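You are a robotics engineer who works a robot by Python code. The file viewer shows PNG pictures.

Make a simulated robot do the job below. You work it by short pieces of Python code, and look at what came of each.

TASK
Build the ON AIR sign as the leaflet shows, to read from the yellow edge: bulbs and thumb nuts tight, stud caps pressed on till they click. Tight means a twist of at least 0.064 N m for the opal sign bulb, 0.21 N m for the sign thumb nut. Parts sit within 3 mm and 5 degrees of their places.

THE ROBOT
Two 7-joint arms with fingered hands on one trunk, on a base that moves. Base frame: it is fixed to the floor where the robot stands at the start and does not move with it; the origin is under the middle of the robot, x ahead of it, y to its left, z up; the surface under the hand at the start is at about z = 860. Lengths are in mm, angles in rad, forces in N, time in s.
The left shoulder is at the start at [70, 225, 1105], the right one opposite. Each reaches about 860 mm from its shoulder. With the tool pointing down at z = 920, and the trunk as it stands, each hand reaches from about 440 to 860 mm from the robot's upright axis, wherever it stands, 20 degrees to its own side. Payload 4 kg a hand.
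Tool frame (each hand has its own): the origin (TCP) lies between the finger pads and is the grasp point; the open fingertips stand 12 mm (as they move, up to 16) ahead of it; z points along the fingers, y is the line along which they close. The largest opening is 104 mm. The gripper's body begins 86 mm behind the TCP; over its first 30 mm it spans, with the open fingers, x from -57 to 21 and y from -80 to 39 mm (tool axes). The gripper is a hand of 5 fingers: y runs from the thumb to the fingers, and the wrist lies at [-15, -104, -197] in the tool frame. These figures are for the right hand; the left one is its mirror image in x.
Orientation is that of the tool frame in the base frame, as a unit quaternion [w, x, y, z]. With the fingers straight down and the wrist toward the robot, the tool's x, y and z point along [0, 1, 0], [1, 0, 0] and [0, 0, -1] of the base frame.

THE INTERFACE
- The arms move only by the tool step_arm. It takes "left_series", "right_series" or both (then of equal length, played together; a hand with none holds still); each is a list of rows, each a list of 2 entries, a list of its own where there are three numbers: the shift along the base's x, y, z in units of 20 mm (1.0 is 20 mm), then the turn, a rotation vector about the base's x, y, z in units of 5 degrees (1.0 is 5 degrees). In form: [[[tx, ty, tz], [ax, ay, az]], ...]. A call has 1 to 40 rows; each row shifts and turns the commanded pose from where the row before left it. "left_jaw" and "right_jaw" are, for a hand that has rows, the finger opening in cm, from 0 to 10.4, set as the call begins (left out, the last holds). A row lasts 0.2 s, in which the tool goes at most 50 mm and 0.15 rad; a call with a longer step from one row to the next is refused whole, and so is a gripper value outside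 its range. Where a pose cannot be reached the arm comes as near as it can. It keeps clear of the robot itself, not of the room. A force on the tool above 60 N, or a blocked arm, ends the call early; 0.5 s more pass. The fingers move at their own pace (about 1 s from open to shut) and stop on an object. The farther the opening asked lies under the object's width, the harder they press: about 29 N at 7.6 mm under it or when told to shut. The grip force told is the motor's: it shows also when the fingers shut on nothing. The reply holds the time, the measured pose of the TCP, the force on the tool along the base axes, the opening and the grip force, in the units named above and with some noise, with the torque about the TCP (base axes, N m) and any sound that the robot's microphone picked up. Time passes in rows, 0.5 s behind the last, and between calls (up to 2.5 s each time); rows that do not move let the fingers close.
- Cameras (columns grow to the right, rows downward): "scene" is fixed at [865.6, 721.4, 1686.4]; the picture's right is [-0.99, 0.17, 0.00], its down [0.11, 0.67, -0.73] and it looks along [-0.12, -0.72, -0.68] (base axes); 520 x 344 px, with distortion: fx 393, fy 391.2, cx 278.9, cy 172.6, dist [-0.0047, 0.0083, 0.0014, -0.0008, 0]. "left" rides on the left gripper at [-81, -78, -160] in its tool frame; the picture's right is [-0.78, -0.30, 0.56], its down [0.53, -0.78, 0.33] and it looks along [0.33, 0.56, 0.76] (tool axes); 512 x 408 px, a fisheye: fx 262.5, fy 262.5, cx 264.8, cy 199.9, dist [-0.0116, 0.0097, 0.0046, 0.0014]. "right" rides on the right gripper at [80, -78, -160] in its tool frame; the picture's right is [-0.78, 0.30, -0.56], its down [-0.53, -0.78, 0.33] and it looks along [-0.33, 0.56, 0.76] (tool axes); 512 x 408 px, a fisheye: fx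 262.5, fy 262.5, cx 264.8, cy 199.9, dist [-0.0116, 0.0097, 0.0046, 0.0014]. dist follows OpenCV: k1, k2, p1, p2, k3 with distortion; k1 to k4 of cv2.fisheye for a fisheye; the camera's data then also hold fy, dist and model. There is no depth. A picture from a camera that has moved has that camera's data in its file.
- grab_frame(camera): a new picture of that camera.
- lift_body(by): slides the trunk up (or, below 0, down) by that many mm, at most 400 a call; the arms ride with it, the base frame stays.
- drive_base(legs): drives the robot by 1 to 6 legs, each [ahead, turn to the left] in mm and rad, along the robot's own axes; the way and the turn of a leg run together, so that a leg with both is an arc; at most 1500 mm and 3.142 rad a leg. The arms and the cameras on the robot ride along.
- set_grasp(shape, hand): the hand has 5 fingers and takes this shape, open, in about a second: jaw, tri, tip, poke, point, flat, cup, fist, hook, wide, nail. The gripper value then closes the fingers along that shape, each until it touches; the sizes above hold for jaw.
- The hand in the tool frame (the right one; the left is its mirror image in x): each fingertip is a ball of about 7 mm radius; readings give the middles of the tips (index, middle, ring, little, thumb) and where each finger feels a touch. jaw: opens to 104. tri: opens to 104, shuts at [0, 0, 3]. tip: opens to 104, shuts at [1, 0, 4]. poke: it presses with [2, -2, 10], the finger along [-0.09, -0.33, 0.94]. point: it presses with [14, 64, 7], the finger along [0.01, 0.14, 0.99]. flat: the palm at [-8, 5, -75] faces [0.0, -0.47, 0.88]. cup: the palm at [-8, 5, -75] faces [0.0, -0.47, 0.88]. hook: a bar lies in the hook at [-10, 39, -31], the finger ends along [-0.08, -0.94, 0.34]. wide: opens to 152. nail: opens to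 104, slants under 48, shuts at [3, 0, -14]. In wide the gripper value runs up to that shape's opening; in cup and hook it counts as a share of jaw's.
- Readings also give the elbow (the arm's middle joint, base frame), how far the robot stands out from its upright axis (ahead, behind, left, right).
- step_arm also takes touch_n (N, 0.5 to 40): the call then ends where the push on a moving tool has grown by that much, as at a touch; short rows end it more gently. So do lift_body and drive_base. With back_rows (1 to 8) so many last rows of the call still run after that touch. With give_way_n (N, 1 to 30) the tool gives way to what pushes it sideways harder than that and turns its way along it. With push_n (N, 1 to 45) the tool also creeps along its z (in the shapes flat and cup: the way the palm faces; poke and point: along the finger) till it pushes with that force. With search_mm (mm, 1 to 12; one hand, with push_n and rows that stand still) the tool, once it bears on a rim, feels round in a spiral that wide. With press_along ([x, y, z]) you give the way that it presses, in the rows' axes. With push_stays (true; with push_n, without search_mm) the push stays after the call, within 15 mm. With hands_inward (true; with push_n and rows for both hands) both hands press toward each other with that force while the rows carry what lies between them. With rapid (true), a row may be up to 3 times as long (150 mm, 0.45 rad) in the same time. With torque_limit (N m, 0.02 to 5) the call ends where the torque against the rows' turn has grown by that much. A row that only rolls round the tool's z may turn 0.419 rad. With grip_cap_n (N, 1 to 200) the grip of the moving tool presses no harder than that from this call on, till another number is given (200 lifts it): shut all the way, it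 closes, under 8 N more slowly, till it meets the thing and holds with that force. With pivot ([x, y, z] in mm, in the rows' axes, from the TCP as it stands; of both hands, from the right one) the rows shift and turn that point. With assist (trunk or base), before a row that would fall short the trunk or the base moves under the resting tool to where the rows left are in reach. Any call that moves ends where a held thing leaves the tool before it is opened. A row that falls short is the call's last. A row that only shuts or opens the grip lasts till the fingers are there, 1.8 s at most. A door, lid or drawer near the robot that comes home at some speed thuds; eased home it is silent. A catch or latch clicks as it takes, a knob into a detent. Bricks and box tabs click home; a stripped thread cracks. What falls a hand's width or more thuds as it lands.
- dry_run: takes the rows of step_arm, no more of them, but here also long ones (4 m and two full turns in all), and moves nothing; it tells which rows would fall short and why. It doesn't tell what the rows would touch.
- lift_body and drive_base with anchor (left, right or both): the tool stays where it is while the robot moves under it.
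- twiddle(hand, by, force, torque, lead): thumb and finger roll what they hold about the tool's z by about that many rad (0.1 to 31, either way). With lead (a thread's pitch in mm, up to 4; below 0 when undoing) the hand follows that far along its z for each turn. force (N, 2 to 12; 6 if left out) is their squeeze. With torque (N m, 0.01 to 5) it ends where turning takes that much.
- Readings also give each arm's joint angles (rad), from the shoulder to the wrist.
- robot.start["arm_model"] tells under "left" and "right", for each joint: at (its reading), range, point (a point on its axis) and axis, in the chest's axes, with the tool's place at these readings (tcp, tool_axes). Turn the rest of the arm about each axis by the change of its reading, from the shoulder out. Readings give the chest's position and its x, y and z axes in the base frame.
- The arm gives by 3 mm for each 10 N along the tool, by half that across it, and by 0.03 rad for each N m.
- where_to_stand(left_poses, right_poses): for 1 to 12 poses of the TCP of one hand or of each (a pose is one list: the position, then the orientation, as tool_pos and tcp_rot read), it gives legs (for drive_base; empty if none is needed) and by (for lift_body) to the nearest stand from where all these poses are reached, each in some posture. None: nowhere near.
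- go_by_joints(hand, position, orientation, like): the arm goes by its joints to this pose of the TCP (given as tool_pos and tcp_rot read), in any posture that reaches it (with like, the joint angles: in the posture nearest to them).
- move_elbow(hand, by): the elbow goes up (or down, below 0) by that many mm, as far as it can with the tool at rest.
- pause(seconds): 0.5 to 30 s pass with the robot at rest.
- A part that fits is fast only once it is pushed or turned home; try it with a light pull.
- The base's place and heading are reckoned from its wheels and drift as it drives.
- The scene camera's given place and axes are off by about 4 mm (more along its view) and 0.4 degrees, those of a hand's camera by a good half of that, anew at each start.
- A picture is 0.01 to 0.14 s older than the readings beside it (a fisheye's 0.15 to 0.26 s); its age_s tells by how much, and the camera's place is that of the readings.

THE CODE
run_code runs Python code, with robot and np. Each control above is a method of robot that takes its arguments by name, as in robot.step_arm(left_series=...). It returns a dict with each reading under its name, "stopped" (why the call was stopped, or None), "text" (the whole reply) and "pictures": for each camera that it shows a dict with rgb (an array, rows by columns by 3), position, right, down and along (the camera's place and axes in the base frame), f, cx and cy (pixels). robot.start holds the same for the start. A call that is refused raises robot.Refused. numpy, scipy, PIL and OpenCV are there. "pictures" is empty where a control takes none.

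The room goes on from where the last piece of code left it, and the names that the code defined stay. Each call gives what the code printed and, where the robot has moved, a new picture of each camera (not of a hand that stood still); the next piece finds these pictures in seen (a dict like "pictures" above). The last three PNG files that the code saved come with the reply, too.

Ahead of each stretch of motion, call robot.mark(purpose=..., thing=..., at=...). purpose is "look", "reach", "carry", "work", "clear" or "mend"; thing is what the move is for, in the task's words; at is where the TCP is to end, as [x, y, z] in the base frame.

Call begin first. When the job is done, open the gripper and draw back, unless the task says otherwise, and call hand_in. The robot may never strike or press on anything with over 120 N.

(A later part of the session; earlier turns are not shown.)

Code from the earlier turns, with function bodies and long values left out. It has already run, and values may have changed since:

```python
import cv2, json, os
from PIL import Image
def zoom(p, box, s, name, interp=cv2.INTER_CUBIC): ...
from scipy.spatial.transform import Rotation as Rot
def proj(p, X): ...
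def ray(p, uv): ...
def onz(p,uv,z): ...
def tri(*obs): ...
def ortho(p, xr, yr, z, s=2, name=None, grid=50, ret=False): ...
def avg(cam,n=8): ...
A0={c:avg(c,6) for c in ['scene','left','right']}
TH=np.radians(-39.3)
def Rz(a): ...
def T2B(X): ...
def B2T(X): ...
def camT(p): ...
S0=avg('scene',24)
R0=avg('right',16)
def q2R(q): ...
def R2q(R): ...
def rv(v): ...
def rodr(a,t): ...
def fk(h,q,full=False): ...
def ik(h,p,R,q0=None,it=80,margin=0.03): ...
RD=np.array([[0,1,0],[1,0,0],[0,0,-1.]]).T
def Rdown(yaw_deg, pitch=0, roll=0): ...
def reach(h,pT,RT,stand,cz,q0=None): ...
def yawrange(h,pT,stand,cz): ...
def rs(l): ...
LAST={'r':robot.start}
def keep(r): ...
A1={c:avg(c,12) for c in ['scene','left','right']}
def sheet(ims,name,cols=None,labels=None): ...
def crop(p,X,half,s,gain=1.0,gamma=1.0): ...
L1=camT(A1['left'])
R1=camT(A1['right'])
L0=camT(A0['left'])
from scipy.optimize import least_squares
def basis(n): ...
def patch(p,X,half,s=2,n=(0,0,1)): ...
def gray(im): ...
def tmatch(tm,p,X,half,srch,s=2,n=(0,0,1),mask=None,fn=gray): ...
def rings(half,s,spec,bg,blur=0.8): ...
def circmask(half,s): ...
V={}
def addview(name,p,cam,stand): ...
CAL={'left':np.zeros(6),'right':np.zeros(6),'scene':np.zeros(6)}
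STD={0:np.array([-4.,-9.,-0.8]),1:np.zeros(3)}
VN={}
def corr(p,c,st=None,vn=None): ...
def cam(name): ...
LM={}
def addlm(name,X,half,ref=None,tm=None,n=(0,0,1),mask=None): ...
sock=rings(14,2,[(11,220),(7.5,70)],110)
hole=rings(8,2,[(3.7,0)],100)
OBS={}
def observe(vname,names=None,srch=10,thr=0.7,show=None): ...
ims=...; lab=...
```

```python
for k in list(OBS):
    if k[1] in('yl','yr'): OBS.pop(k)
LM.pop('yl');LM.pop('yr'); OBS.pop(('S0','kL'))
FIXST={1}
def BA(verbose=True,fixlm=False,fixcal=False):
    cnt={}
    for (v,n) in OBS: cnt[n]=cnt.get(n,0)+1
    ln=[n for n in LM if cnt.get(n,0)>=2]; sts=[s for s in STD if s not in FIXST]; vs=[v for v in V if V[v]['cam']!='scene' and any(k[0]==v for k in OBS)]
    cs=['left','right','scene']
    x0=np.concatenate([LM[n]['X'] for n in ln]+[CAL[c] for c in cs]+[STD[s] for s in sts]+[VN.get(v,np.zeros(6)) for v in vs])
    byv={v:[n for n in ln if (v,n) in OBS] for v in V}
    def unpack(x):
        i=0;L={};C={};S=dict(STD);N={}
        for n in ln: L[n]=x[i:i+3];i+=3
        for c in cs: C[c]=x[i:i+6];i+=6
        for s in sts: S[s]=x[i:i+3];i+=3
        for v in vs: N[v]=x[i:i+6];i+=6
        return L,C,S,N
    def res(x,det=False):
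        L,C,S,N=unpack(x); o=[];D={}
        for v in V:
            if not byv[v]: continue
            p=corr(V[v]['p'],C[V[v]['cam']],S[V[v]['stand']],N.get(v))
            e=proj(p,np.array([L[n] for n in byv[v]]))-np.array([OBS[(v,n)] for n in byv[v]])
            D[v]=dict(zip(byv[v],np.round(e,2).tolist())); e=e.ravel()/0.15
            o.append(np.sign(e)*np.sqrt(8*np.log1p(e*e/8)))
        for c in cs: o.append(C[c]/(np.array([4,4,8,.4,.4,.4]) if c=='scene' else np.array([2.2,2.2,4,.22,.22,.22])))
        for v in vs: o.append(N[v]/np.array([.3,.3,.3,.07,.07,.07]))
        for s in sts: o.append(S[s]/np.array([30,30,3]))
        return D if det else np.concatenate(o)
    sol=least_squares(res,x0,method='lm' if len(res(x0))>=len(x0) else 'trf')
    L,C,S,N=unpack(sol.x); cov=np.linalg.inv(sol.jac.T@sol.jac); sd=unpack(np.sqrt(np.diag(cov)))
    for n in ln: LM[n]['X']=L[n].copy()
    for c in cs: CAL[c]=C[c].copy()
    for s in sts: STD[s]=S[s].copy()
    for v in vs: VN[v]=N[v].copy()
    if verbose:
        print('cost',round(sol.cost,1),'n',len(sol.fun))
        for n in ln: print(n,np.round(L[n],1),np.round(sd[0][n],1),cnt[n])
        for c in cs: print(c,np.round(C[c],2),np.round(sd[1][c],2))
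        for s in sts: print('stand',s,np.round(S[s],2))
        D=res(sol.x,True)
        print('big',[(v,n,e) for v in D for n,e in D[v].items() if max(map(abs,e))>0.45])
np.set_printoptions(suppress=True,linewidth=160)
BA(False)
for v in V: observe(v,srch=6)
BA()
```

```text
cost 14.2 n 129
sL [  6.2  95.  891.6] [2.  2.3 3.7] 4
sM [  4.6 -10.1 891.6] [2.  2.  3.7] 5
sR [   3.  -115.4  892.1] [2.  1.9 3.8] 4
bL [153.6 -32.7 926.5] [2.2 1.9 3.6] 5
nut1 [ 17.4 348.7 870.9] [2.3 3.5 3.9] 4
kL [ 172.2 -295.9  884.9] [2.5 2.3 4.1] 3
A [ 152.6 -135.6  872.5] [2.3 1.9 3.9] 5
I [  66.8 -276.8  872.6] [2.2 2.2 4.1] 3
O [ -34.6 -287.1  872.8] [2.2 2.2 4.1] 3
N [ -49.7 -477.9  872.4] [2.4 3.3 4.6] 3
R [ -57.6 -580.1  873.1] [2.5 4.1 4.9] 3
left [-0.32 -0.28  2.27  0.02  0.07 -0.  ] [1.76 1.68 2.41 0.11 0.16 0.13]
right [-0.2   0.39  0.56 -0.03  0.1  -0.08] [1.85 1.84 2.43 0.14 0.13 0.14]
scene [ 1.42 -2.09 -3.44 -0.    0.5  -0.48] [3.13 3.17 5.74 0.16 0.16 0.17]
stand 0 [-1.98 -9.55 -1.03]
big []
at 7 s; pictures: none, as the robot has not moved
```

```python
STAND={'id':1}
def O2W(X):
    s=STD[STAND['id']]; return B2T(X)@Rz(np.radians(s[2])).T+[s[0],s[1],0]
def W2O(X):
    s=STD[STAND['id']]; return T2B((np.asarray(X,float)-[s[0],s[1],0])@Rz(np.radians(s[2])))
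def RWO(): return Rz(TH-np.radians(STD[STAND['id']][2]))   # work axes -> base axes
def pose(h,r=None):
    r=r or LAST['r']; return O2W(r[h+'_tool_pos']), RWO().T@q2R(r[h+'_tcp_rot'])
def ypr(R):
    a=Rot.from_matrix(R@RD.T).as_euler('ZYX',degrees=True); return np.array([a[0],-a[1],a[2]])
def force(h,r=None):
    r=r or LAST['r']; return RWO().T@np.array(r[h+'_contact_force']), RWO().T@np.array(r[h+'_ft_torque'])
def st(hs=('left','right'),r=None):
    r=r or LAST['r']
    if isinstance(hs,str): hs=[hs]
    for h in hs:
        p,R=pose(h,r); F,Tq=force(h,r)
        print(h,'p',np.round(p,1),'ypr',np.round(ypr(R),1),'F',np.round(F,1),'T',np.round(Tq,2),'gap',r[h+'_finger_gap'],'grip',r[h+'_gripper_force'],'elb',np.round(O2W(r[h+'_elbow'])),'q',np.round(r[h+'_joint angles'],2))
    ex=[l for l in r['text'].split('\n') if not any(l.startswith(k) for k in ['left_tool','left_tcp','left_contact_force:','left_ft','left_finger_gap','left_gripper','left_shape','left_fingertips','left_joint','left_elbow','right_tool','right_tcp','right_contact_force:','right_ft','right_finger_gap','right_gripper','right_shape','right_fingertips','right_joint','right_elbow','trunk travel','robot x','stands out','chest'])]
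    print('  stopped:',r['stopped'],'|',' | '.join(ex),'| chest z',r['chest position'][2])
def path(p0,R0,wps,v=36,w=0.125,blend=40,n=None,ease=2):
    P=[np.array(p0,float)];Rs=[R0]
    for a in wps:
        P.append(np.array(a[0],float)); Rs.append(a[1] if len(a)>1 and a[1] is not None else Rs[-1])
    def at(i,t): return P[i]*(1-t)+P[i+1]*t, rv(Rot.from_matrix(Rs[i+1]@Rs[i].T).as_rotvec()*t)@Rs[i]
    def mix(a,b,t): return a[0]*(1-t)+b[0]*t, rv(Rot.from_matrix(b[1]@a[1].T).as_rotvec()*t)@a[1]
    L=[max(np.linalg.norm(P[i+1]-P[i]),1e-6) for i in range(len(P)-1)]; D=[]
    for i in range(len(L)):
        t0=0 if i==0 else min(.45,blend/L[i]); t1=1 if i==len(L)-1 else 1-min(.45,blend/L[i])
        D+=[at(i,t) for t in np.linspace(t0,t1,25)]
        if i<len(L)-1:
            a=at(i,t1);b=at(i,1);c=at(i+1,min(.45,blend/L[i+1]))
            D+=[mix(mix(a,b,t),mix(b,c,t),t) for t in np.linspace(0,1,12)[1:-1]]
    ds=[max(np.linalg.norm(D[i+1][0]-D[i][0])/v,np.linalg.norm(Rot.from_matrix(D[i+1][1]@D[i][1].T).as_rotvec())/w,1e-7) for i in range(len(D)-1)]
    s=np.r_[0,np.cumsum(ds)]
    def prof(n): return np.array([min(1,(k+1)/(ease+1),(n-k)/(ease+1)) for k in range(n)])
    m=1
    while prof(m).sum()<s[-1]: m+=1
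    if n: m=max(m,n)
    pr=prof(m); ts=np.cumsum(pr)/pr.sum()*s[-1]; out=[]
    for t in ts:
        i=min(max(np.searchsorted(s,t)-1,0),len(D)-2); out.append(mix(D[i],D[i+1],min(1,(t-s[i])/(s[i+1]-s[i]))))
    return out
def torows(p0,R0,poses):
    rows=[];M=RWO()
    for p,R in poses:
        rows.append([(M@(p-p0)/20).tolist(),(M@Rot.from_matrix(R@R0.T).as_rotvec()/np.radians(5)).tolist()]); p0,R0=p,R
    return rows
Z=[[0,0,0],[0,0,0]]
def plan(left=None,right=None,**k):
    W={h:w for h,w in (('left',left),('right',right)) if w}
    n=max(len(path(*pose(h),W[h],**k)) for h in W); k=dict(k); k['n']=max(n,k.get('n') or 0)
    return {h+'_series':torows(*pose(h),path(*pose(h),W[h],**k)) for h in W}
def dry(left=None,right=None,**k):
    pl=plan(left,right,**k); 
    if len(list(pl.values())[0])>40:
        k=dict(k);k['v']=k.get('v',36)*2;k['w']=k.get('w',.125)*2; pl=plan(left,right,**k)
    r=robot.dry_run(**pl); print(len(list(pl.values())[0]),'rows:',r['text']); return r
def go(left=None,right=None,lj=None,rj=None,hold=0,quiet=False,opt=None,**k):
    pl=plan(left,right,**k); pl={a:b+[Z]*hold for a,b in pl.items()}; n=len(list(pl.values())[0])
    for i in range(0,n,40):
        a={x:y[i:i+40] for x,y in pl.items()}
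        if lj is not None: a['left_jaw']=lj/10
        if rj is not None: a['right_jaw']=rj/10
        a.update(opt or {}); r=keep(robot.step_arm(**a))
        if r['stopped']: break
    if not quiet: st([h for h,w in (('left',left),('right',right)) if w])
    return r
def rel(h,d=(0,0,0),rot=(0,0,0),n=1,jaw=None,hold=0,quiet=False,**opt):
    M=RWO(); row=[(M@np.array(d,float)/20/n).tolist(),(M@np.array(rot,float)/5/n).tolist()]
    a={h+'_series':[row]*n+[Z]*hold}
    if jaw is not None: a[h+'_jaw']=jaw/10
    for key in('pivot','press_along'):
        if key in opt: opt[key]=(M@np.array(opt[key],float)).tolist()
    r=keep(robot.step_arm(**a,**opt))
    if not quiet: st(h)
    return r
def mark(purpose,thing,at): robot.mark(purpose=purpose,thing=thing,at=[round(float(x),1) for x in W2O(at)])
NV=[0]
def snap(c,n=6,name=None):
    NV[0]+=1; name=name or c[0].upper()+'_%d'%NV[0]
    addview(name,avg(c,n),c,0 if c=='scene' else STAND['id']); V[name]['r']=LAST['r']; V[name]['pose']=None if c=='scene' else pose(c); return name
st()
ortho(cam('S0'),(0,450),(230,420),861,3,'a.png',grid=25)
dry(left=[((213,314,965),Rdown(84)),((213,314,871),)])
```

```text
left p [ 132.2  100.1 1126.7] ypr [-0.7 -0.   0. ] F [-0.1 -0.8  0. ] T [0.01 0.01 0.  ] gap 103.7 grip 0.0 elb [ -84.  278. 1085.] q [ 1.44  0.64 -0.61  1.73  0.98 -2.01  0.65]
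right p [  32.1 -338.8 1218.9] ypr [-0.8 -0.1  0. ] F [-0.3  0.4 -0.3] T [-0.01 -0.01 -0.04] gap 103.4 grip 0.2 elb [-138. -571. 1206.] q [ 1.94  0.75 -0.97  1.81 -1.68  2.01 -2.17]
  stopped: None | clock: 7.1 | chest z 1104.6
16 rows: every row is in reach
left fingertips at the last pose, as now bent (base frame): [[1106.0, 150.0, 869.0], [1095.0, 163.0, 868.0], [1084.0, 176.0, 872.0], [1071.0, 184.0, 891.0], [1019.0, 72.0, 870.0]]
at 7 s; pictures: scene, a.png
```

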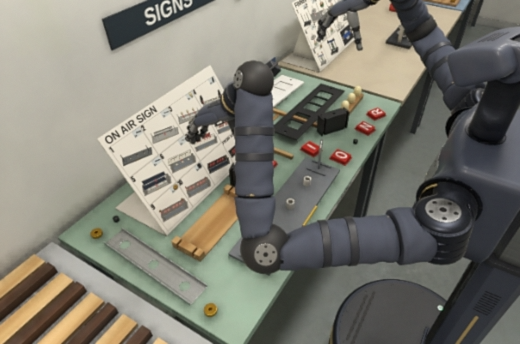

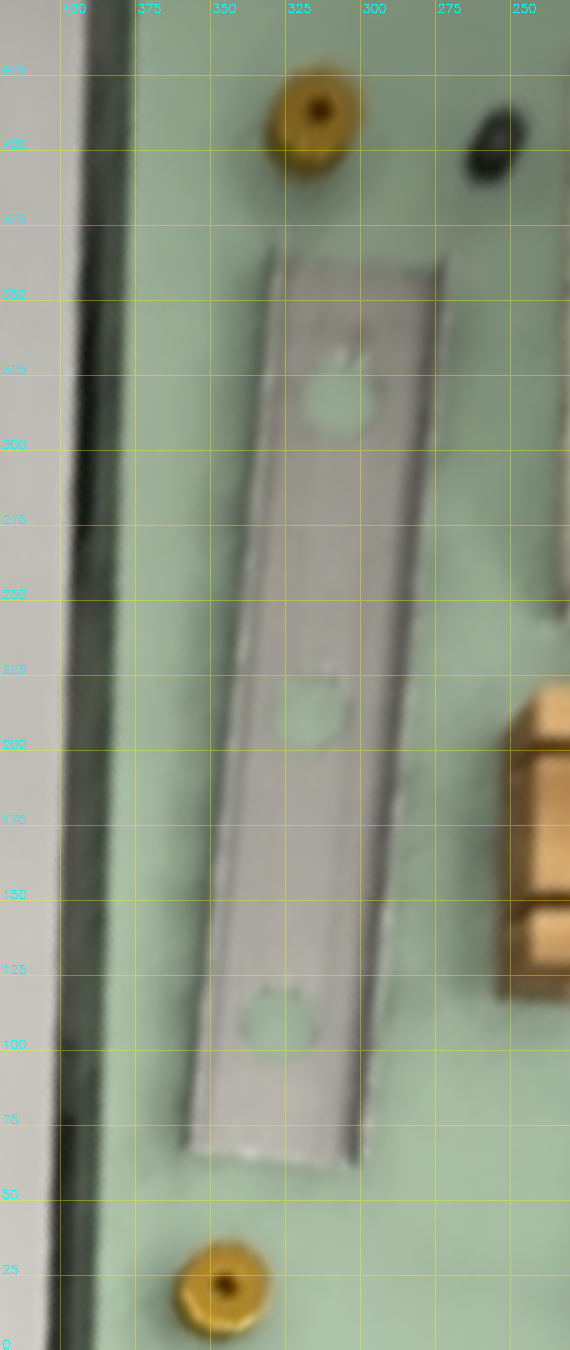

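```python
mark('reach','reflector',(213,317,872))
go(left=[((190,280,1040),Rdown(65)),((213,317,950),Rdown(84.4))],lj=80)
n=snap('left');print(n)
a,b=observe(n,srch=8); sheet(a,'b.png',8,b)
ortho(cam(n),(0,450),(200,420),861,3,'a.png',grid=25)
```

```text
left p [212.5 318.4 952.3] ypr [84.3 -0.   0. ] F [-0.4  0.6  0.4] T [0.03 0.01 0.  ] gap 80.8 grip 0.1 elb [-105.  303. 1083.] q [ 1.45  0.75 -1.18  1.13  0.69 -1.91  1.63]
  stopped: None | clock: 11.0 | left joints allow a turn about the tool's z of: [2.618, -0.698] | chest z 1105.1
L_1
at 11 s; pictures: scene, left, b.png, a.png
```

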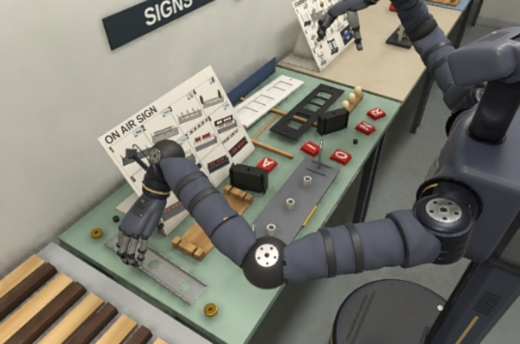

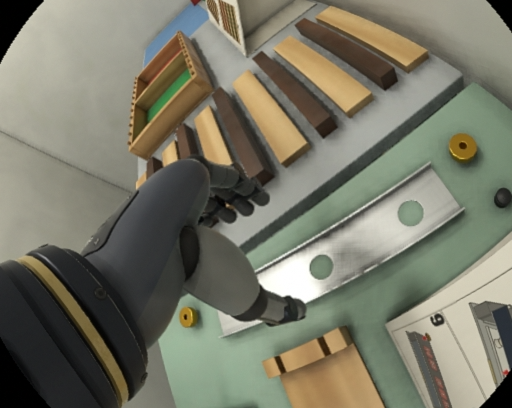

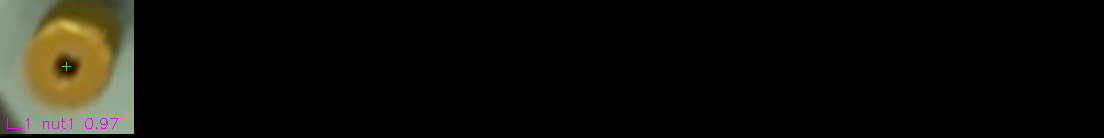

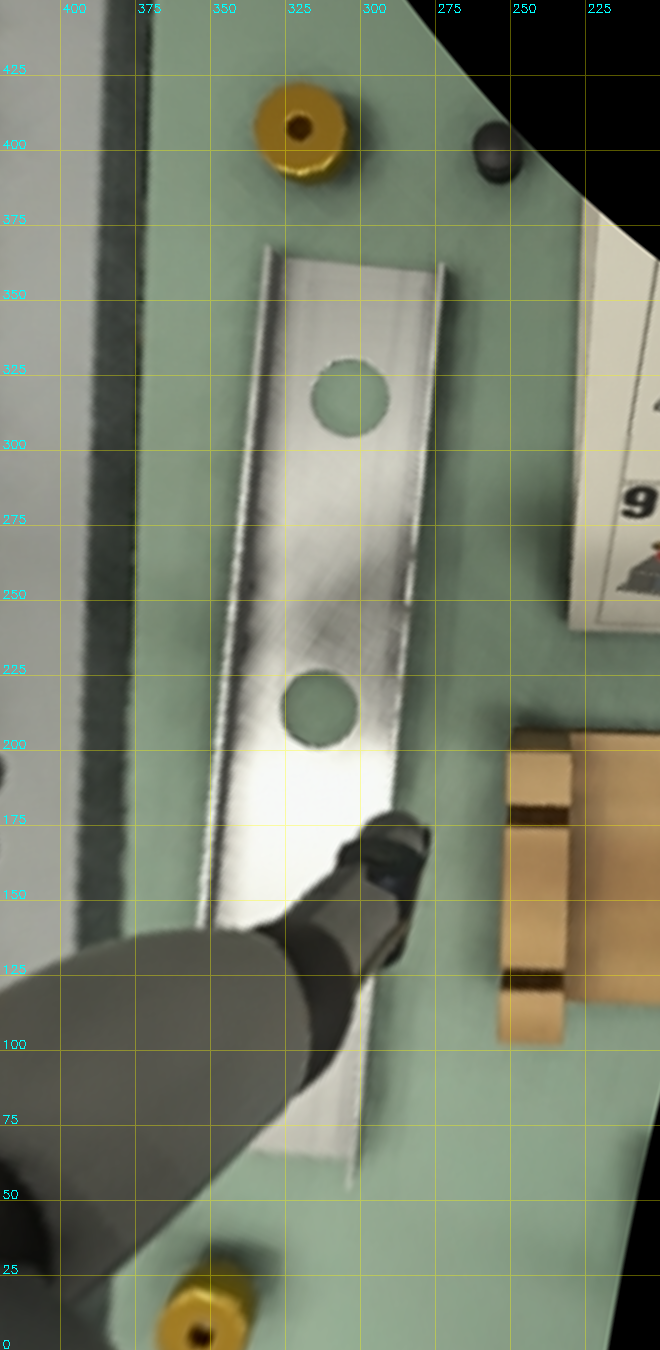

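```python
def greenness(im):
    im=im.astype(np.float32); return (im[...,1]-0.5*(im[...,0]+im[...,2]))/(im.mean(2)+20)*100
def observe(vname,names=None,srch=10,thr=0.7):
    p=cam(vname); ims=[];lab=[]
    for n in (names or [k for k in LM if not LM[k].get('gone')]):
        l=LM[n]; X=l['X']; uv=proj(p,X); H,W=p['rgb'].shape[:2]; fn=l.get('fn',gray)
        OBS.pop((vname,n),None)
        if not(8<uv[0]<W-8 and 8<uv[1]<H-8) or (X-p['position'])@p['along']<0: continue
        if l['ref']==vname: OBS[(vname,n)]=l['uv']; continue
        if l['ref']:
            pr=cam(l['ref']); d=ray(pr,l['uv']); Xr=pr['position']+d*((X-pr['position'])@l['n'])/(d@l['n'])
            tm=fn(patch(pr,Xr,l['half'],2,l['n']))
        else: tm=l['tm']
        Y,sc=tmatch(tm,p,X,l['half'],srch,2,l['n'],l['mask'],fn)
        if Y is not None and sc>thr:
            OBS[(vname,n)]=proj(p,Y)
            im=cv2.resize(patch(p,Y,22,2,l['n']),None,fx=1.5,fy=1.5); cv2.drawMarker(im,(66,66),(0,255,0),0,8,1); ims.append(im); lab.append('%s %s %.2f'%(vname,n,sc))
    return ims,lab
big=rings(17,2,[(13,15)],0)
for nm,X in [('f1',(109,325,861)),('f2',(213.5,314.5,861)),('f3',(317.5,304,861))]:
    addlm(nm,X,17,tm=big); LM[nm]['fn']=greenness
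addlm('nut2',(403,317,871),8,tm=hole)
ims=[];lab=[]
for v in V:
    a,b=observe(v,['f1','f2','f3','nut2'],srch=7,thr=0.8); ims+=a;lab+=b
sheet(ims,'a.png',8,lab)
BA()
```

```text
cost 21.7 n 165
sL [  6.7  94.2 893.4] [0.7 0.7 2.4] 4
sM [  5.1 -10.6 893.3] [0.9 0.9 2.4] 5
sR [   3.4 -115.6  893.9] [1.  1.1 2.5] 4
bL [153.6 -33.1 928.2] [0.9 0.9 2.4] 5
nut1 [ 17.7 347.1 873. ] [0.7 0.7 2.5] 5
kL [ 171.9 -295.6  887.1] [1.5 1.6 2.7] 3
A [ 152.7 -135.7  874.3] [1.1 1.2 2.5] 5
I [  66.9 -276.5  874.8] [1.4 1.6 2.7] 3
O [ -34.1 -286.7  875.1] [1.4 1.6 2.7] 3
N [ -49.4 -476.9  875.1] [1.8 2.3 3. ] 3
R [ -57.4 -578.6  876.2] [2.  2.9 3.2] 3
f1 [110.1 324.1 859.8] [0.7 0.7 2.6] 4
f2 [214.2 313.8 860.1] [0.8 0.7 2.5] 4
f3 [318.4 303.6 860.3] [1.  0.9 2.7] 4
nut2 [402.  316.1 873.6] [1.4 1.1 2.7] 2
left [ 0.25 -0.32  1.26  0.09 -0.05 -0.07] [1.41 0.96 1.69 0.1  0.12 0.12]
right [-0.68 -1.31  0.2  -0.12  0.17 -0.11] [1.62 1.52 1.98 0.12 0.11 0.12]
scene [-0.63 -1.39 -0.58  0.08  0.62 -0.5 ] [2.04 2.79 2.42 0.13 0.13 0.13]
stand 0 [ -1.38 -10.19  -1.  ]
big []
at 11 s; pictures: a.png
```

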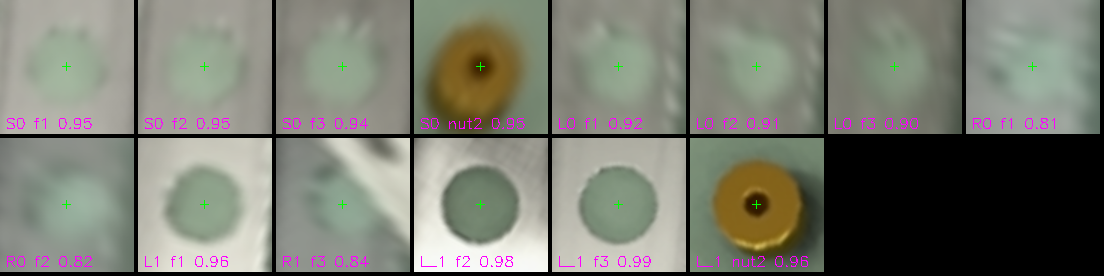

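```python
print(LAST['r']['left_fingertips'])
go(left=[((214.2,313.8,886),Rdown(84.4))],lj=70,hold=1)
print(LAST['r']['left_fingertips'])
p,R=pose('left')
r=rel('left',(214.2-p[0],313.8-p[1],-18),n=6,touch_n=3)
print(r['left_fingertips'])
```

```text
[[-5.8, 47.1, 3.9], [11.9, 47.2, 3.8], [26.7, 48.1, 0.4], [43.7, 48.5, -14.4], [-0.4, -47.7, 3.6]]
left p [213.1 314.6 884.5] ypr [84.3  0.1 -0.1] F [ 0.7  0.2 -1.2] T [-0.03 -0.03 -0.01] gap 71.6 grip 0.1 elb [-110.  299. 1054.] q [ 1.35  0.75 -1.22  1.14  0.7  -1.81  1.72]
  stopped: None | clock: 12.2 | left joints allow a turn about the tool's z of: [2.618, -0.698] | chest z 1103.2
[[-6.6, 42.6, 3.7], [10.8, 42.1, 4.2], [27.1, 43.1, -0.3], [43.1, 44.2, -12.1], [-0.3, -42.4, 3.0]]
left p [213.7 312.4 872.2] ypr [84.3  0.1 -0.1] F [ 0.1 -0.4  0.6] T [ 0.03 -0.   -0.01] gap 71.9 grip 0.1 elb [-107.  299. 1044.] q [ 1.32  0.74 -1.22  1.12  0.69 -1.79  1.72]
  stopped: stopped in row 6 (left hand): the force on the tool changed by as much as was asked; the commanded pose now lies on the row's line, as far along as the tool got | clock: 14.0 | left_touch: [-, [8.3, 41.3, 11.8], -, -, -] | left joints allow a turn about the tool's z of: [2.618, -0.698] | stopped in row 6 (left hand): the force on the tool changed by as much as was asked; the commanded pose now lies on the row's line, as far along as the tool got | chest z 1103.1
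[[-6.6, 42.6, 3.7], [10.8, 42.1, 4.2], [27.1, 43.1, -0.3], [43.1, 44.2, -12.1], [-0.3, -42.4, 3.0]]
at 14 s; pictures: scene, left
```

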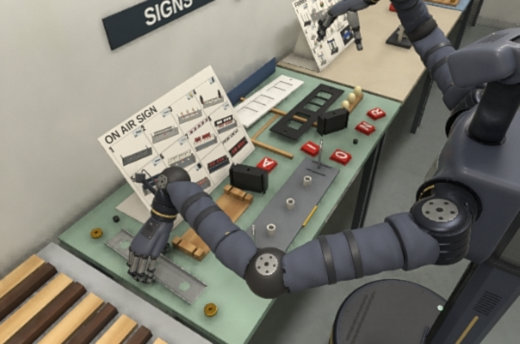

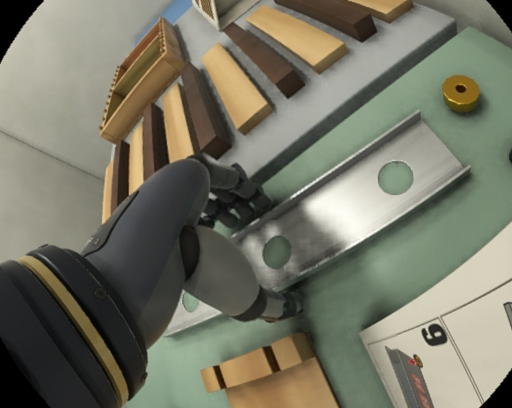

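```python
CMD={h:pose(h) for h in('left','right')}
def plan(left=None,right=None,**k):
    W={h:w for h,w in (('left',left),('right',right)) if w}
    n=max(len(path(*CMD[h],W[h],**k)) for h in W); k=dict(k); k['n']=max(n,k.get('n') or 0)
    return {h+'_series':torows(*CMD[h],path(*CMD[h],W[h],**k)) for h in W}
def track(a,r):
    M=RWO()
    for h in('left','right'):
        if h+'_series' not in a: continue
        if r['stopped'] or any(k in a for k in('push_n','give_way_n','pivot','assist')): CMD[h]=pose(h,r); continue
        p,R=CMD[h]
        for t,w in a[h+'_series']:
            p=p+M.T@np.array(t)*20; R=rv(M.T@np.array(w)*np.radians(5))@R
        CMD[h]=(p,R)
def step(**a):
    r=keep(robot.step_arm(**a)); track(a,r); return r
def go(left=None,right=None,lj=None,rj=None,hold=0,quiet=False,opt=None,**k):
    pl=plan(left,right,**k); pl={a:b+[Z]*hold for a,b in pl.items()}; n=len(list(pl.values())[0])
    for i in range(0,n,40):
        a={x:y[i:i+40] for x,y in pl.items()}
        if lj is not None: a['left_jaw']=lj/10
        if rj is not None: a['right_jaw']=rj/10
        a.update(opt or {}); r=step(**a)
        if r['stopped']: break
    if not quiet: st([h for h,w in (('left',left),('right',right)) if w])
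    return r
def rel(h,d=(0,0,0),rot=(0,0,0),n=1,jaw=None,hold=0,quiet=False,**opt):
    M=RWO(); row=[(M@np.array(d,float)/20/n).tolist(),(M@np.array(rot,float)/5/n).tolist()]
    a={h+'_series':[row]*n+[Z]*hold}
    if jaw is not None: a[h+'_jaw']=jaw/10
    for key in('pivot','press_along'):
        if key in opt: opt[key]=(M@np.array(opt[key],float)).tolist()
    r=step(**a,**opt)
    if not quiet: st(h)
    return r
n=snap('left'); observe(n,['f2','f3','nut2'],srch=5,thr=.8); print([k for k in OBS if k[0]==n])
r=rel('left',jaw=40,n=3,grip_cap_n=16)
print(r['left_fingertips'])
mark('carry','reflector',(5,-10.6,880))
r=rel('left',(0,0,24),n=3,hold=1)
print(r['left_fingertips'])
```

```text
[('L_2', 'f2'), ('L_2', 'f3'), ('L_2', 'nut2')]
left p [213.9 312.4 872.5] ypr [84.3  0.1 -0.1] F [0.1 0.2 1.3] T [ 0.06  0.01 -0.07] gap 51.2 grip 15.4 elb [-107.  299. 1044.] q [ 1.32  0.74 -1.22  1.12  0.69 -1.79  1.72]
  stopped: None | clock: 15.3 | left_mean force: [-0.06, 0.24, 1.92] | left_touch: [[-6.3, 28.0, 3.9], [9.9, 28.4, 6.0], [28.4, 26.6, -0.3], -, [-2.7, -31.4, 4.5]] | right_mean force: [0.08, 0.09, -0.13] | left joints allow a turn about the tool's z of: [2.618, -0.698] | chest z 1103.2
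[[-5.8, 31.4, 4.0], [11.1, 31.6, 4.8], [28.1, 31.6, -0.3], [43.1, 27.9, -12.6], [-1.2, -35.1, 3.3]]
left p [214.  312.6 893.4] ypr [84.3 -0.   0. ] F [ 0.5 -0.4 -1.3] T [-0.01  0.01  0.02] gap 50.5 grip 16.1 elb [-105.  299. 1056.] q [ 1.36  0.74 -1.2   1.13  0.69 -1.83  1.7 ]
  stopped: None | clock: 17.1 | left_touch: [[-6.1, 27.9, 3.9], [11.2, 27.1, 3.2], [28.2, 27.0, 0.2], -, [-0.3, -29.9, 3.7]] | left joints allow a turn about the tool's z of: [2.618, -0.698] | chest z 1103.2
[[-5.8, 31.4, 4.0], [11.1, 31.6, 4.8], [28.1, 31.6, -0.3], [43.1, 27.9, -12.6], [-0.2, -35.4, 3.1]]
at 17 s; pictures: scene, left
```

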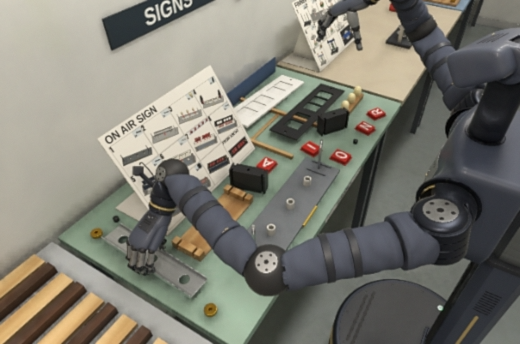

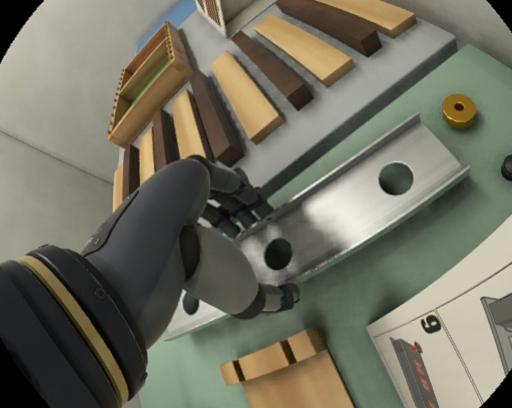

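```python
BASEYAW=-0.9
w=[((200,313,1030),Rdown(84.4)),((70,215,1035),Rdown(45)),((7,-10.6,1030),Rdown(BASEYAW)),((7,-10.6,925),)]
dry(left=w)
go(left=w,hold=2)
nl=snap('left');nr=snap('right');print(nl,nr)
ortho(cam(nl),(-60,80),(-220,120),913,4,'a.png',grid=25)
ortho(cam(nr),(-60,80),(-220,120),913,4,'b.png',grid=25)
```

```text
20 rows: every row is in reach
left fingertips at the last pose, as now bent (base frame): [[717.0, -34.0, 920.0], [728.0, -21.0, 920.0], [739.0, -8.0, 924.0], [746.0, 6.0, 937.0], [670.0, 14.0, 921.0]]
left p [  8.6 -10.7 924.1] ypr [-0.6 -0.4  0. ] F [-0.2 -0.7 -1. ] T [ 0.01 -0.01 -0.01] gap 50.2 grip 15.6 elb [-117.  316. 1099.] q [ 1.55  0.81 -1.47  2.37  0.98 -1.62  1.52]
  stopped: None | clock: 21.7 | left_mean force: [-0.16, 0.42, -1.59] | left_touch: [[-6.6, 27.9, 3.9], [11.2, 28.2, 4.0], [27.2, 27.9, -0.5], -, [0.9, -29.7, 3.1]] | right_mean force: [-0.27, 0.11, 0.07] | left joints allow a turn about the tool's z of: [4.363, -2.094] | chest z 1101.0
L_3 R_4
at 22 s; pictures: scene, left, a.png, b.png
```

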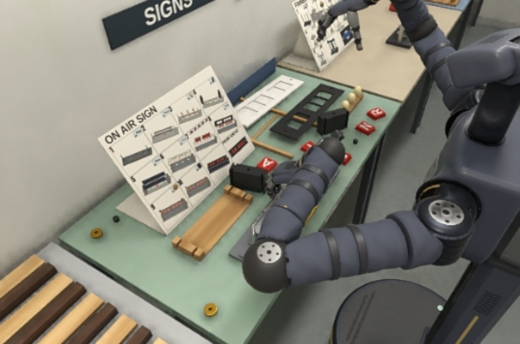

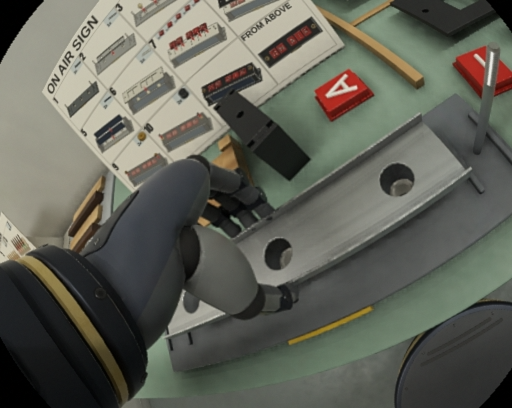

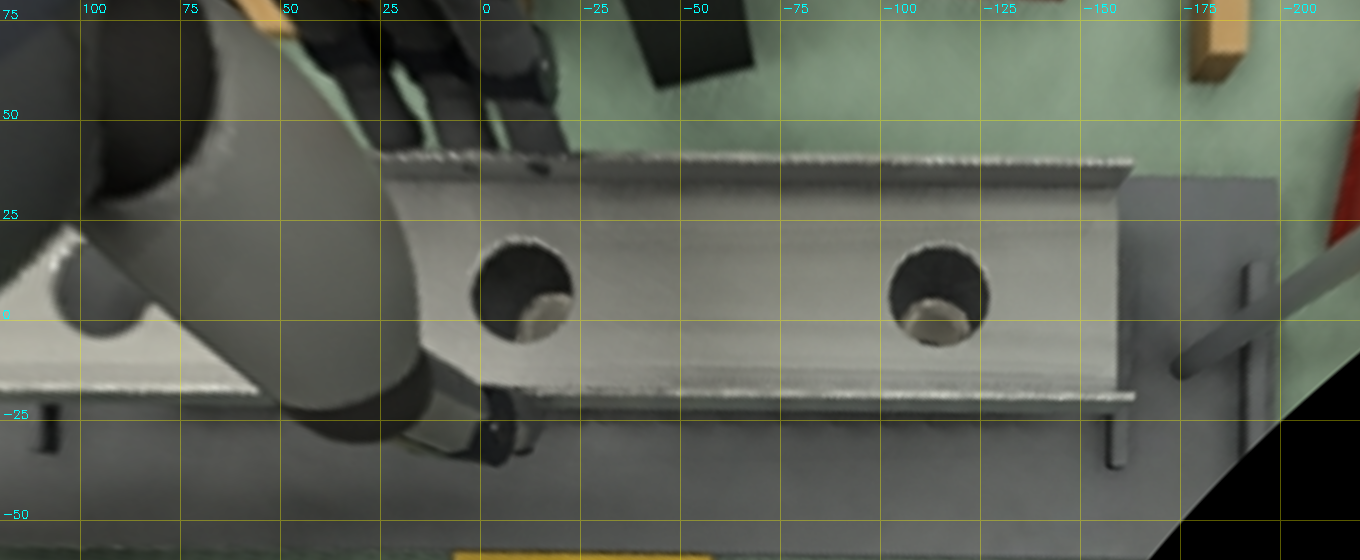

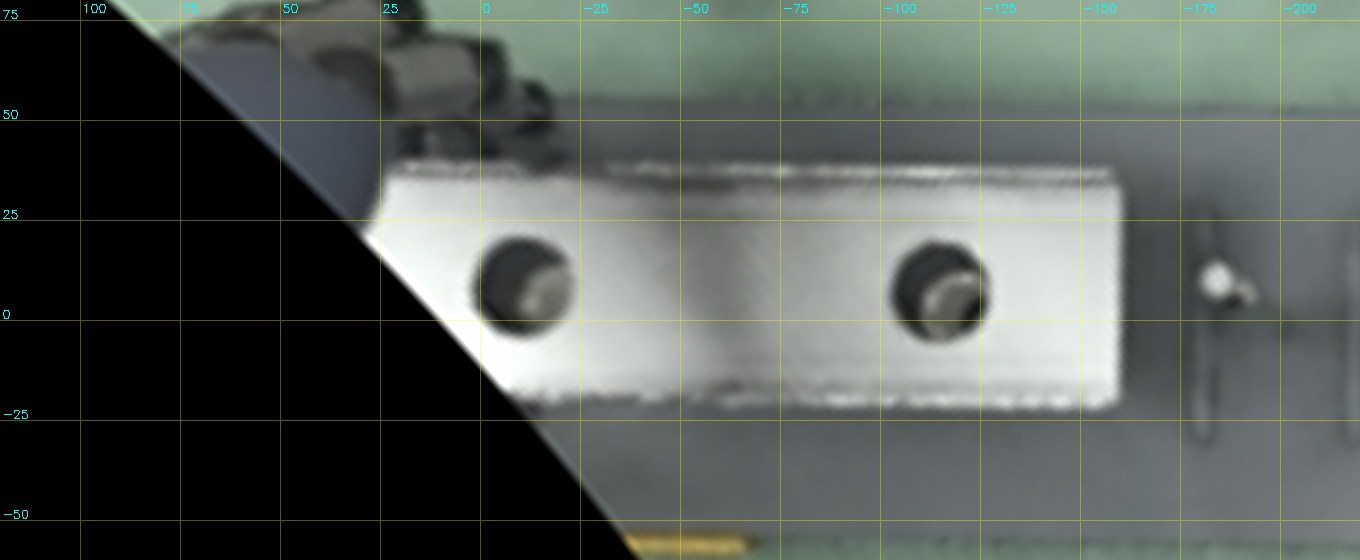

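```python
for k in('f1','f2','f3'): LM[k]['gone']=True
a,b=observe(nl,['A','bL','I'],srch=5,thr=.85); a2,b2=observe(nr,['A','bL','I','O','N','R','bR','kL','wL'],srch=5,thr=.85); print(b,b2)
BA()
def findc(v,X,tm,half,srch=6,fn=gray,mask=None):
    p=cam(v); Y,sc=tmatch(tm,p,X,half,srch,2,(0,0,1),mask,fn); return Y,sc,(None if Y is None else proj(p,Y))
def edgecircle(p,X,r,sign,s=4,arc=None,w=2.5,fn=gray,fixr=False,it=2):
    # fit a level circle near X; sign>0: brighter outside
    X=np.array(X,float); img=fn(p['rgb'])
    for _ in range(it):
        th=np.radians(np.arange(0,360,6) if arc is None else np.arange(arc[0],arc[1],4)); t=np.arange(-w,w+.01,.1)
        U=np.stack([np.cos(th),np.sin(th),0*th],-1); G=X+U[:,None]*(r+t)[None,:,None]
        uv=proj(p,G).astype(np.float32); I=cv2.remap(img,uv[...,0],uv[...,1],cv2.INTER_CUBIC)
        I=cv2.GaussianBlur(I,(0,0),sigmaX=3,sigmaY=0.5,borderType=cv2.BORDER_REPLICATE); g=np.gradient(I,axis=1)*sign
        j=g.argmax(1); wt=g.max(1); ok=(j>1)&(j<len(t)-2)&(wt>0.25*np.median(wt)); Pt=(X+U*(r+t[j])[:,None])[ok,:2]
        f=least_squares(lambda x:np.linalg.norm(Pt-x[:2],axis=1)-(r if fixr else x[2]),np.r_[X[:2],r],loss='cauchy',f_scale=.3); X[:2]=f.x[:2]; r=r if fixr else f.x[2]
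    return X,r,float(np.median(np.abs(f.fun)))
for y,x in((-10.5,7.7),(-115,6.5)):
    o=[]
    for v in(nl,nr):
        X,r_,e=edgecircle(cam(v),(x,y,913),12.7,1); print(v,np.round(X,1),round(r_,1),round(e,2)); o.append((cam(v),proj(cam(v),X)))
    print(tri(*o))
for v,k in(('L1','sL'),('L1','sM'),('R1','sR')):
    print(edgecircle(cam(v),LM[k]['X'],11,-1,w=1.8),edgecircle(cam(v),LM[k]['X'],7.5,1,w=1.8))
```

```text
['L_3 A 0.98', 'L_3 bL 0.96'] ['R_4 A 1.00', 'R_4 bL 0.96', 'R_4 I 1.00', 'R_4 O 1.00', 'R_4 N 1.00', 'R_4 R 1.00', 'R_4 kL 0.92']
cost 24.4 n 207
sL [  6.5  94.1 892.6] [0.6 0.6 2.1] 4
sM [  4.9 -10.9 892.6] [0.8 0.7 2.1] 5
sR [   3.2 -116.   893.4] [0.9 0.8 2.2] 4
bL [153.6 -33.4 927.5] [0.8 0.7 2.1] 7
nut1 [ 17.7 347.4 871.9] [0.6 0.5 2.2] 5
kL [ 172.1 -296.3  886.6] [1.4 1.1 2.4] 4
A [ 152.6 -136.2  873.7] [1.  0.9 2.2] 7
I [  66.6 -277.1  874.5] [1.3 1.1 2.3] 4
O [ -34.5 -287.2  874.8] [1.2 1.1 2.3] 4
N [ -49.8 -477.7  875. ] [1.6 1.6 2.6] 4
R [ -57.9 -579.4  876.2] [1.8 2.1 2.8] 4
f1 [110.2 324.3 858.6] [0.6 0.6 2.2] 4
f2 [214.4 314.  858.9] [0.6 0.6 2.2] 5
f3 [319.  303.7 858.8] [0.8 0.8 2.3] 5
nut2 [403.1 316.3 871.9] [1.  1.  2.3] 3
left [ 0.3  -0.32  1.48  0.09  0.03 -0.08] [1.33 0.89 1.65 0.09 0.11 0.1 ]
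right [-0.63 -1.23  0.06 -0.15  0.2  -0.14] [1.43 1.26 1.91 0.11 0.11 0.1 ]
scene [-1.27 -1.17 -1.84  0.09  0.64 -0.53] [1.87 2.68 1.98 0.13 0.11 0.11]
stand 0 [ -1.95 -10.08  -1.01]
big []
L_3 [  6.6 -11.  913. ] 12.6 0.12
R_4 [  8.  -11.3 913. ] 12.4 0.18
(array([  8.48424916,  -9.03366105, 908.70233482]), [array([-0.,  0.]), array([0., 0.])])
L_3 [   5.7 -114.9  913. ] 12.5 0.08
R_4 [   6.6 -115.6  913. ] 12.4 0.19
(array([   6.66834566, -115.08372564,  911.07780962]), [array([-0.2, -0.1]), array([0. , 0.1])])
(array([  6.62742924,  94.39360195, 892.56522838]), np.float64(10.86014181251693), 0.10322310834073711) (array([  6.37814353,  93.919812  , 892.56522838]), np.float64(7.356073524395084), 0.2029289985787841)
(array([  5.04063689, -10.83376331, 892.64114821]), np.float64(10.757883506716928), 0.09215280959528105) (array([  4.92854616, -10.92926539, 892.64114821]), np.float64(7.161944212749238), 0.2832047260536412)
(array([   3.31168405, -115.85768325,  893.38342448]), np.float64(10.98245048178811), 0.1098438030472142) (array([   2.92920929, -115.80826915,  893.38342448]), np.float64(6.7447884117346435), 0.27772232678437136)
at 22 s; pictures: none, as the robot has not moved
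```

```python
rel('left',(-2.4,-0.4,-12),(0,-0.3,-0.3),n=2,quiet=True)
r=rel('left',(0,0,-36),n=9,touch_n=3)
```

```text
left p [  6.1 -12.6 886.4] ypr [-1.3 -0.1  0.2] F [-1.3  0.1 -1.3] T [ 0.02  0.02 -0.07] gap 49.9 grip 15.7 elb [-114.  313. 1077.] q [ 1.48  0.81 -1.54  2.38  0.85 -1.58  1.55]
  stopped: stopped in row 8 (left hand): the force on the tool changed by as much as was asked; the commanded pose now lies on the row's line, as far along as the tool got | clock: 24.8 | left_touch: [[-6.5, 27.6, 3.9], [10.5, 27.4, 3.7], [26.6, 27.1, 0.4], -, [-0.1, -30.7, 3.0]] | left joints allow a turn about the tool's z of: [4.363, -1.396] | stopped in row 8 (left hand): the force on the tool changed by as much as was asked; the commanded pose now lies on the row's line, as far along as the tool got | chest z 1102.6
at 25 s; pictures: scene, left
```

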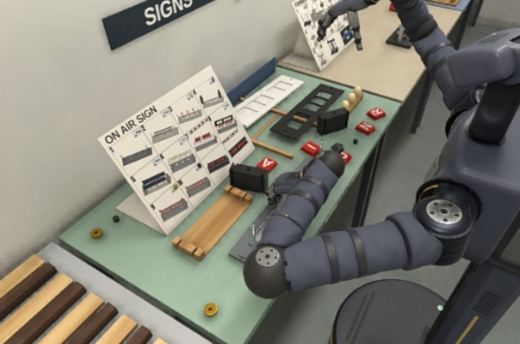

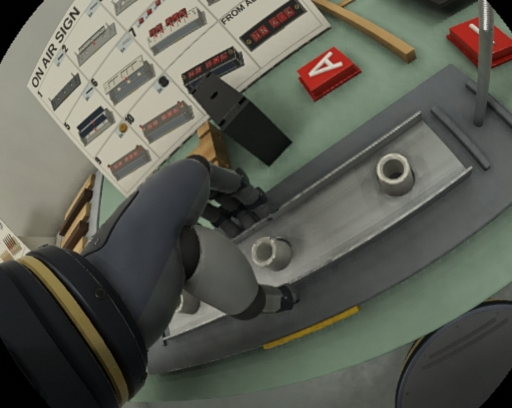

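```python
nl=snap('left');nr=snap('right');print(nl,nr)
a,b=observe(nl,['A','bL','I','sM','sR'],srch=5,thr=.8); a2,b2=observe(nr,['A','bL','I','O','N','R','sM','sR'],srch=5,thr=.8); print(b,b2)
BA()
sheet([ortho(cam(v),(-70,80),(-230,20),z,3.5,grid=25) for z in(868,874) for v in(nl,nr)],'a.png',2)
```

```text
L_5 R_6
['L_5 A 0.98', 'L_5 bL 0.94', 'L_5 sR 0.89'] ['R_6 A 1.00', 'R_6 bL 0.95', 'R_6 I 1.00', 'R_6 O 0.99', 'R_6 N 1.00', 'R_6 R 0.99']
cost 26.8 n 237
sL [  6.5  94.  892.6] [0.5 0.5 2.1] 4
sM [  4.9 -11.  892.7] [0.7 0.6 2.1] 5
sR [   3.2 -115.9  893.2] [0.8 0.7 2.1] 5
bL [153.6 -33.6 927.6] [0.8 0.7 2.1] 9
nut1 [ 17.8 347.4 871.9] [0.5 0.4 2.1] 5
kL [ 172.  -296.5  886.6] [1.3 1.1 2.3] 4
A [ 152.6 -136.3  873.8] [0.9 0.8 2.1] 9
I [  66.5 -277.2  874.4] [1.2 1.  2.3] 5
O [ -34.6 -287.2  874.7] [1.1 1.  2.3] 5
N [ -50.  -477.8  874.8] [1.5 1.5 2.5] 5
R [ -58.1 -579.5  876. ] [1.7 1.9 2.7] 5
f1 [110.3 324.2 858.7] [0.5 0.5 2.2] 4
f2 [214.6 313.9 859. ] [0.6 0.6 2.2] 5
f3 [319.1 303.6 859. ] [0.8 0.8 2.2] 5
nut2 [403.1 316.2 872.2] [1.  1.  2.2] 3
left [ 0.4  -0.38  1.3   0.08  0.02 -0.09] [1.3  0.87 1.63 0.09 0.09 0.09]
right [-0.52 -1.06  0.16 -0.14  0.21 -0.13] [1.39 1.2  1.87 0.1  0.1  0.1 ]
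scene [-0.95 -1.28 -1.78  0.09  0.62 -0.52] [1.84 2.62 1.94 0.12 0.11 0.11]
stand 0 [ -2.1  -10.03  -1.04]
big []
at 25 s; pictures: a.png
```

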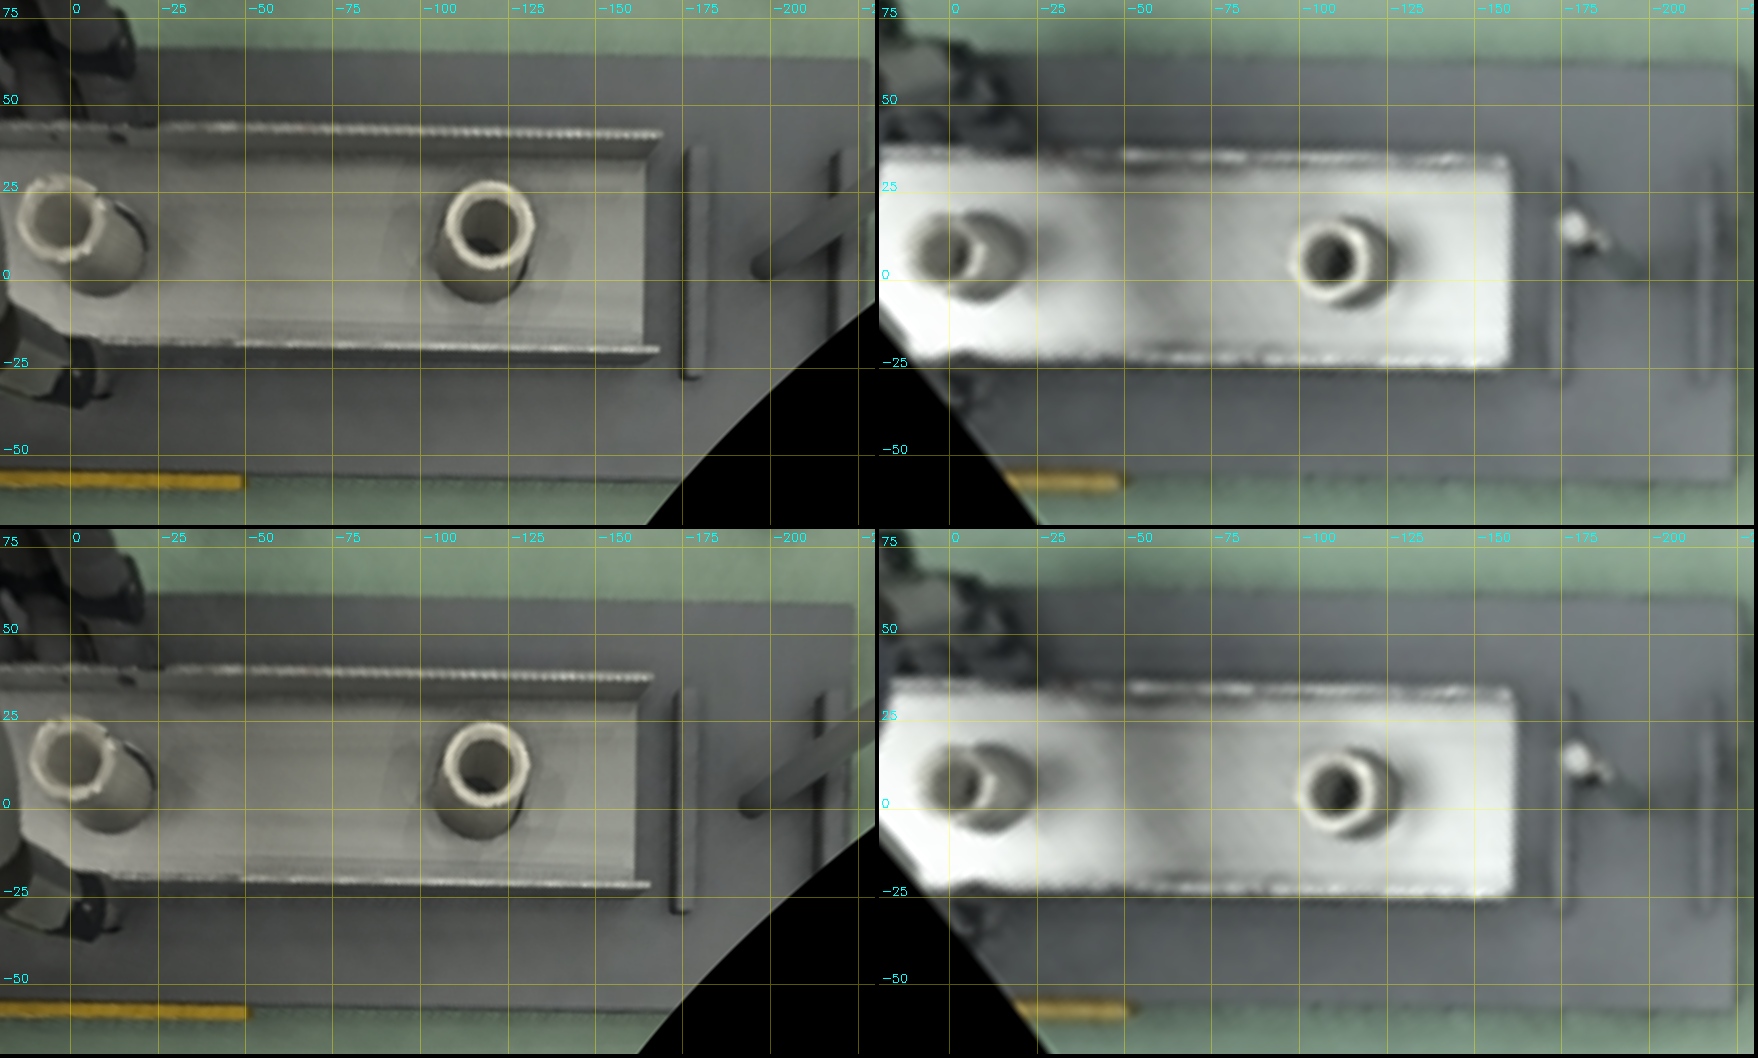

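```python
r=rel('left',(0,1.0,0),(0,0,0.2),n=1,quiet=True)
r=rel('left',(0,0,-8),n=4,touch_n=5)
```

```text
left p [  5.7 -10.9 885.3] ypr [-0.9  0.1  0.2] F [-0.1  0.8  0. ] T [ 0.03 -0.02 -0.1 ] gap 49.9 grip 15.6 elb [-115.  317. 1080.] q [ 1.47  0.81 -1.54  2.38  0.84 -1.58  1.55]
  stopped: stopped in row 3 (left hand): the force on the tool changed by as much as was asked; the commanded pose now lies on the row's line, as far along as the tool got | clock: 26.4 | left_touch: [[-6.2, 27.0, 4.4], [9.9, 28.2, 6.1], [28.1, 27.4, 1.2], -, [-0.5, -30.6, 2.7]] | left joints allow a turn about the tool's z of: [4.363, -1.396] | stopped in row 3 (left hand): the force on the tool changed by as much as was asked; the commanded pose now lies on the row's line, as far along as the tool got | chest z 1102.6
at 26 s; pictures: scene
```

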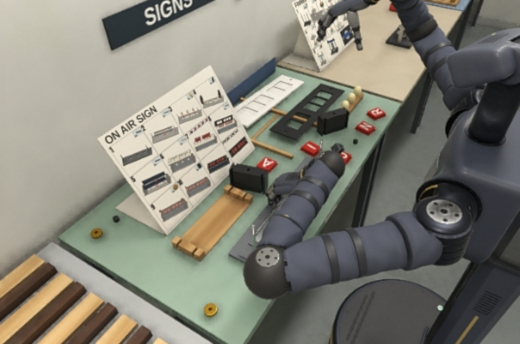

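```python
mark('clear','reflector',(20,230,1080))
rel('left',jaw=72,n=2,quiet=True)
go(left=[((6,-11,1040),Rdown(-1)),((20,230,1080),Rdown(-1))],hold=1)
nl=snap('left');nr=snap('right');print(nl,nr)
sheet([ortho(cam(nl),(-70,80),(-230,230),872,3.5,grid=25),ortho(cam(nr),(-70,80),(-230,230),872,3.5,grid=25)],'a.png',1)
sheet([crop(cam(v),(45,-585,890),45,6) for v in('S0','R0',nr)],'b.png')
```

```text
left p [  20.1  231.6 1081.1] ypr [-0.9 -0.  -0.1] F [0.1 0.2 0.5] T [ 0.03 -0.02  0.02] gap 73.7 grip 0.0 elb [-293.  418. 1122.] q [ 1.7   1.43 -1.1   2.07  1.49 -1.57  0.62]
  stopped: None | clock: 31.2 | left joints allow a turn about the tool's z of: [2.618, -2.443] | chest z 1103.4
L_7 R_8
at 31 s; pictures: scene, left, a.png, b.png
```

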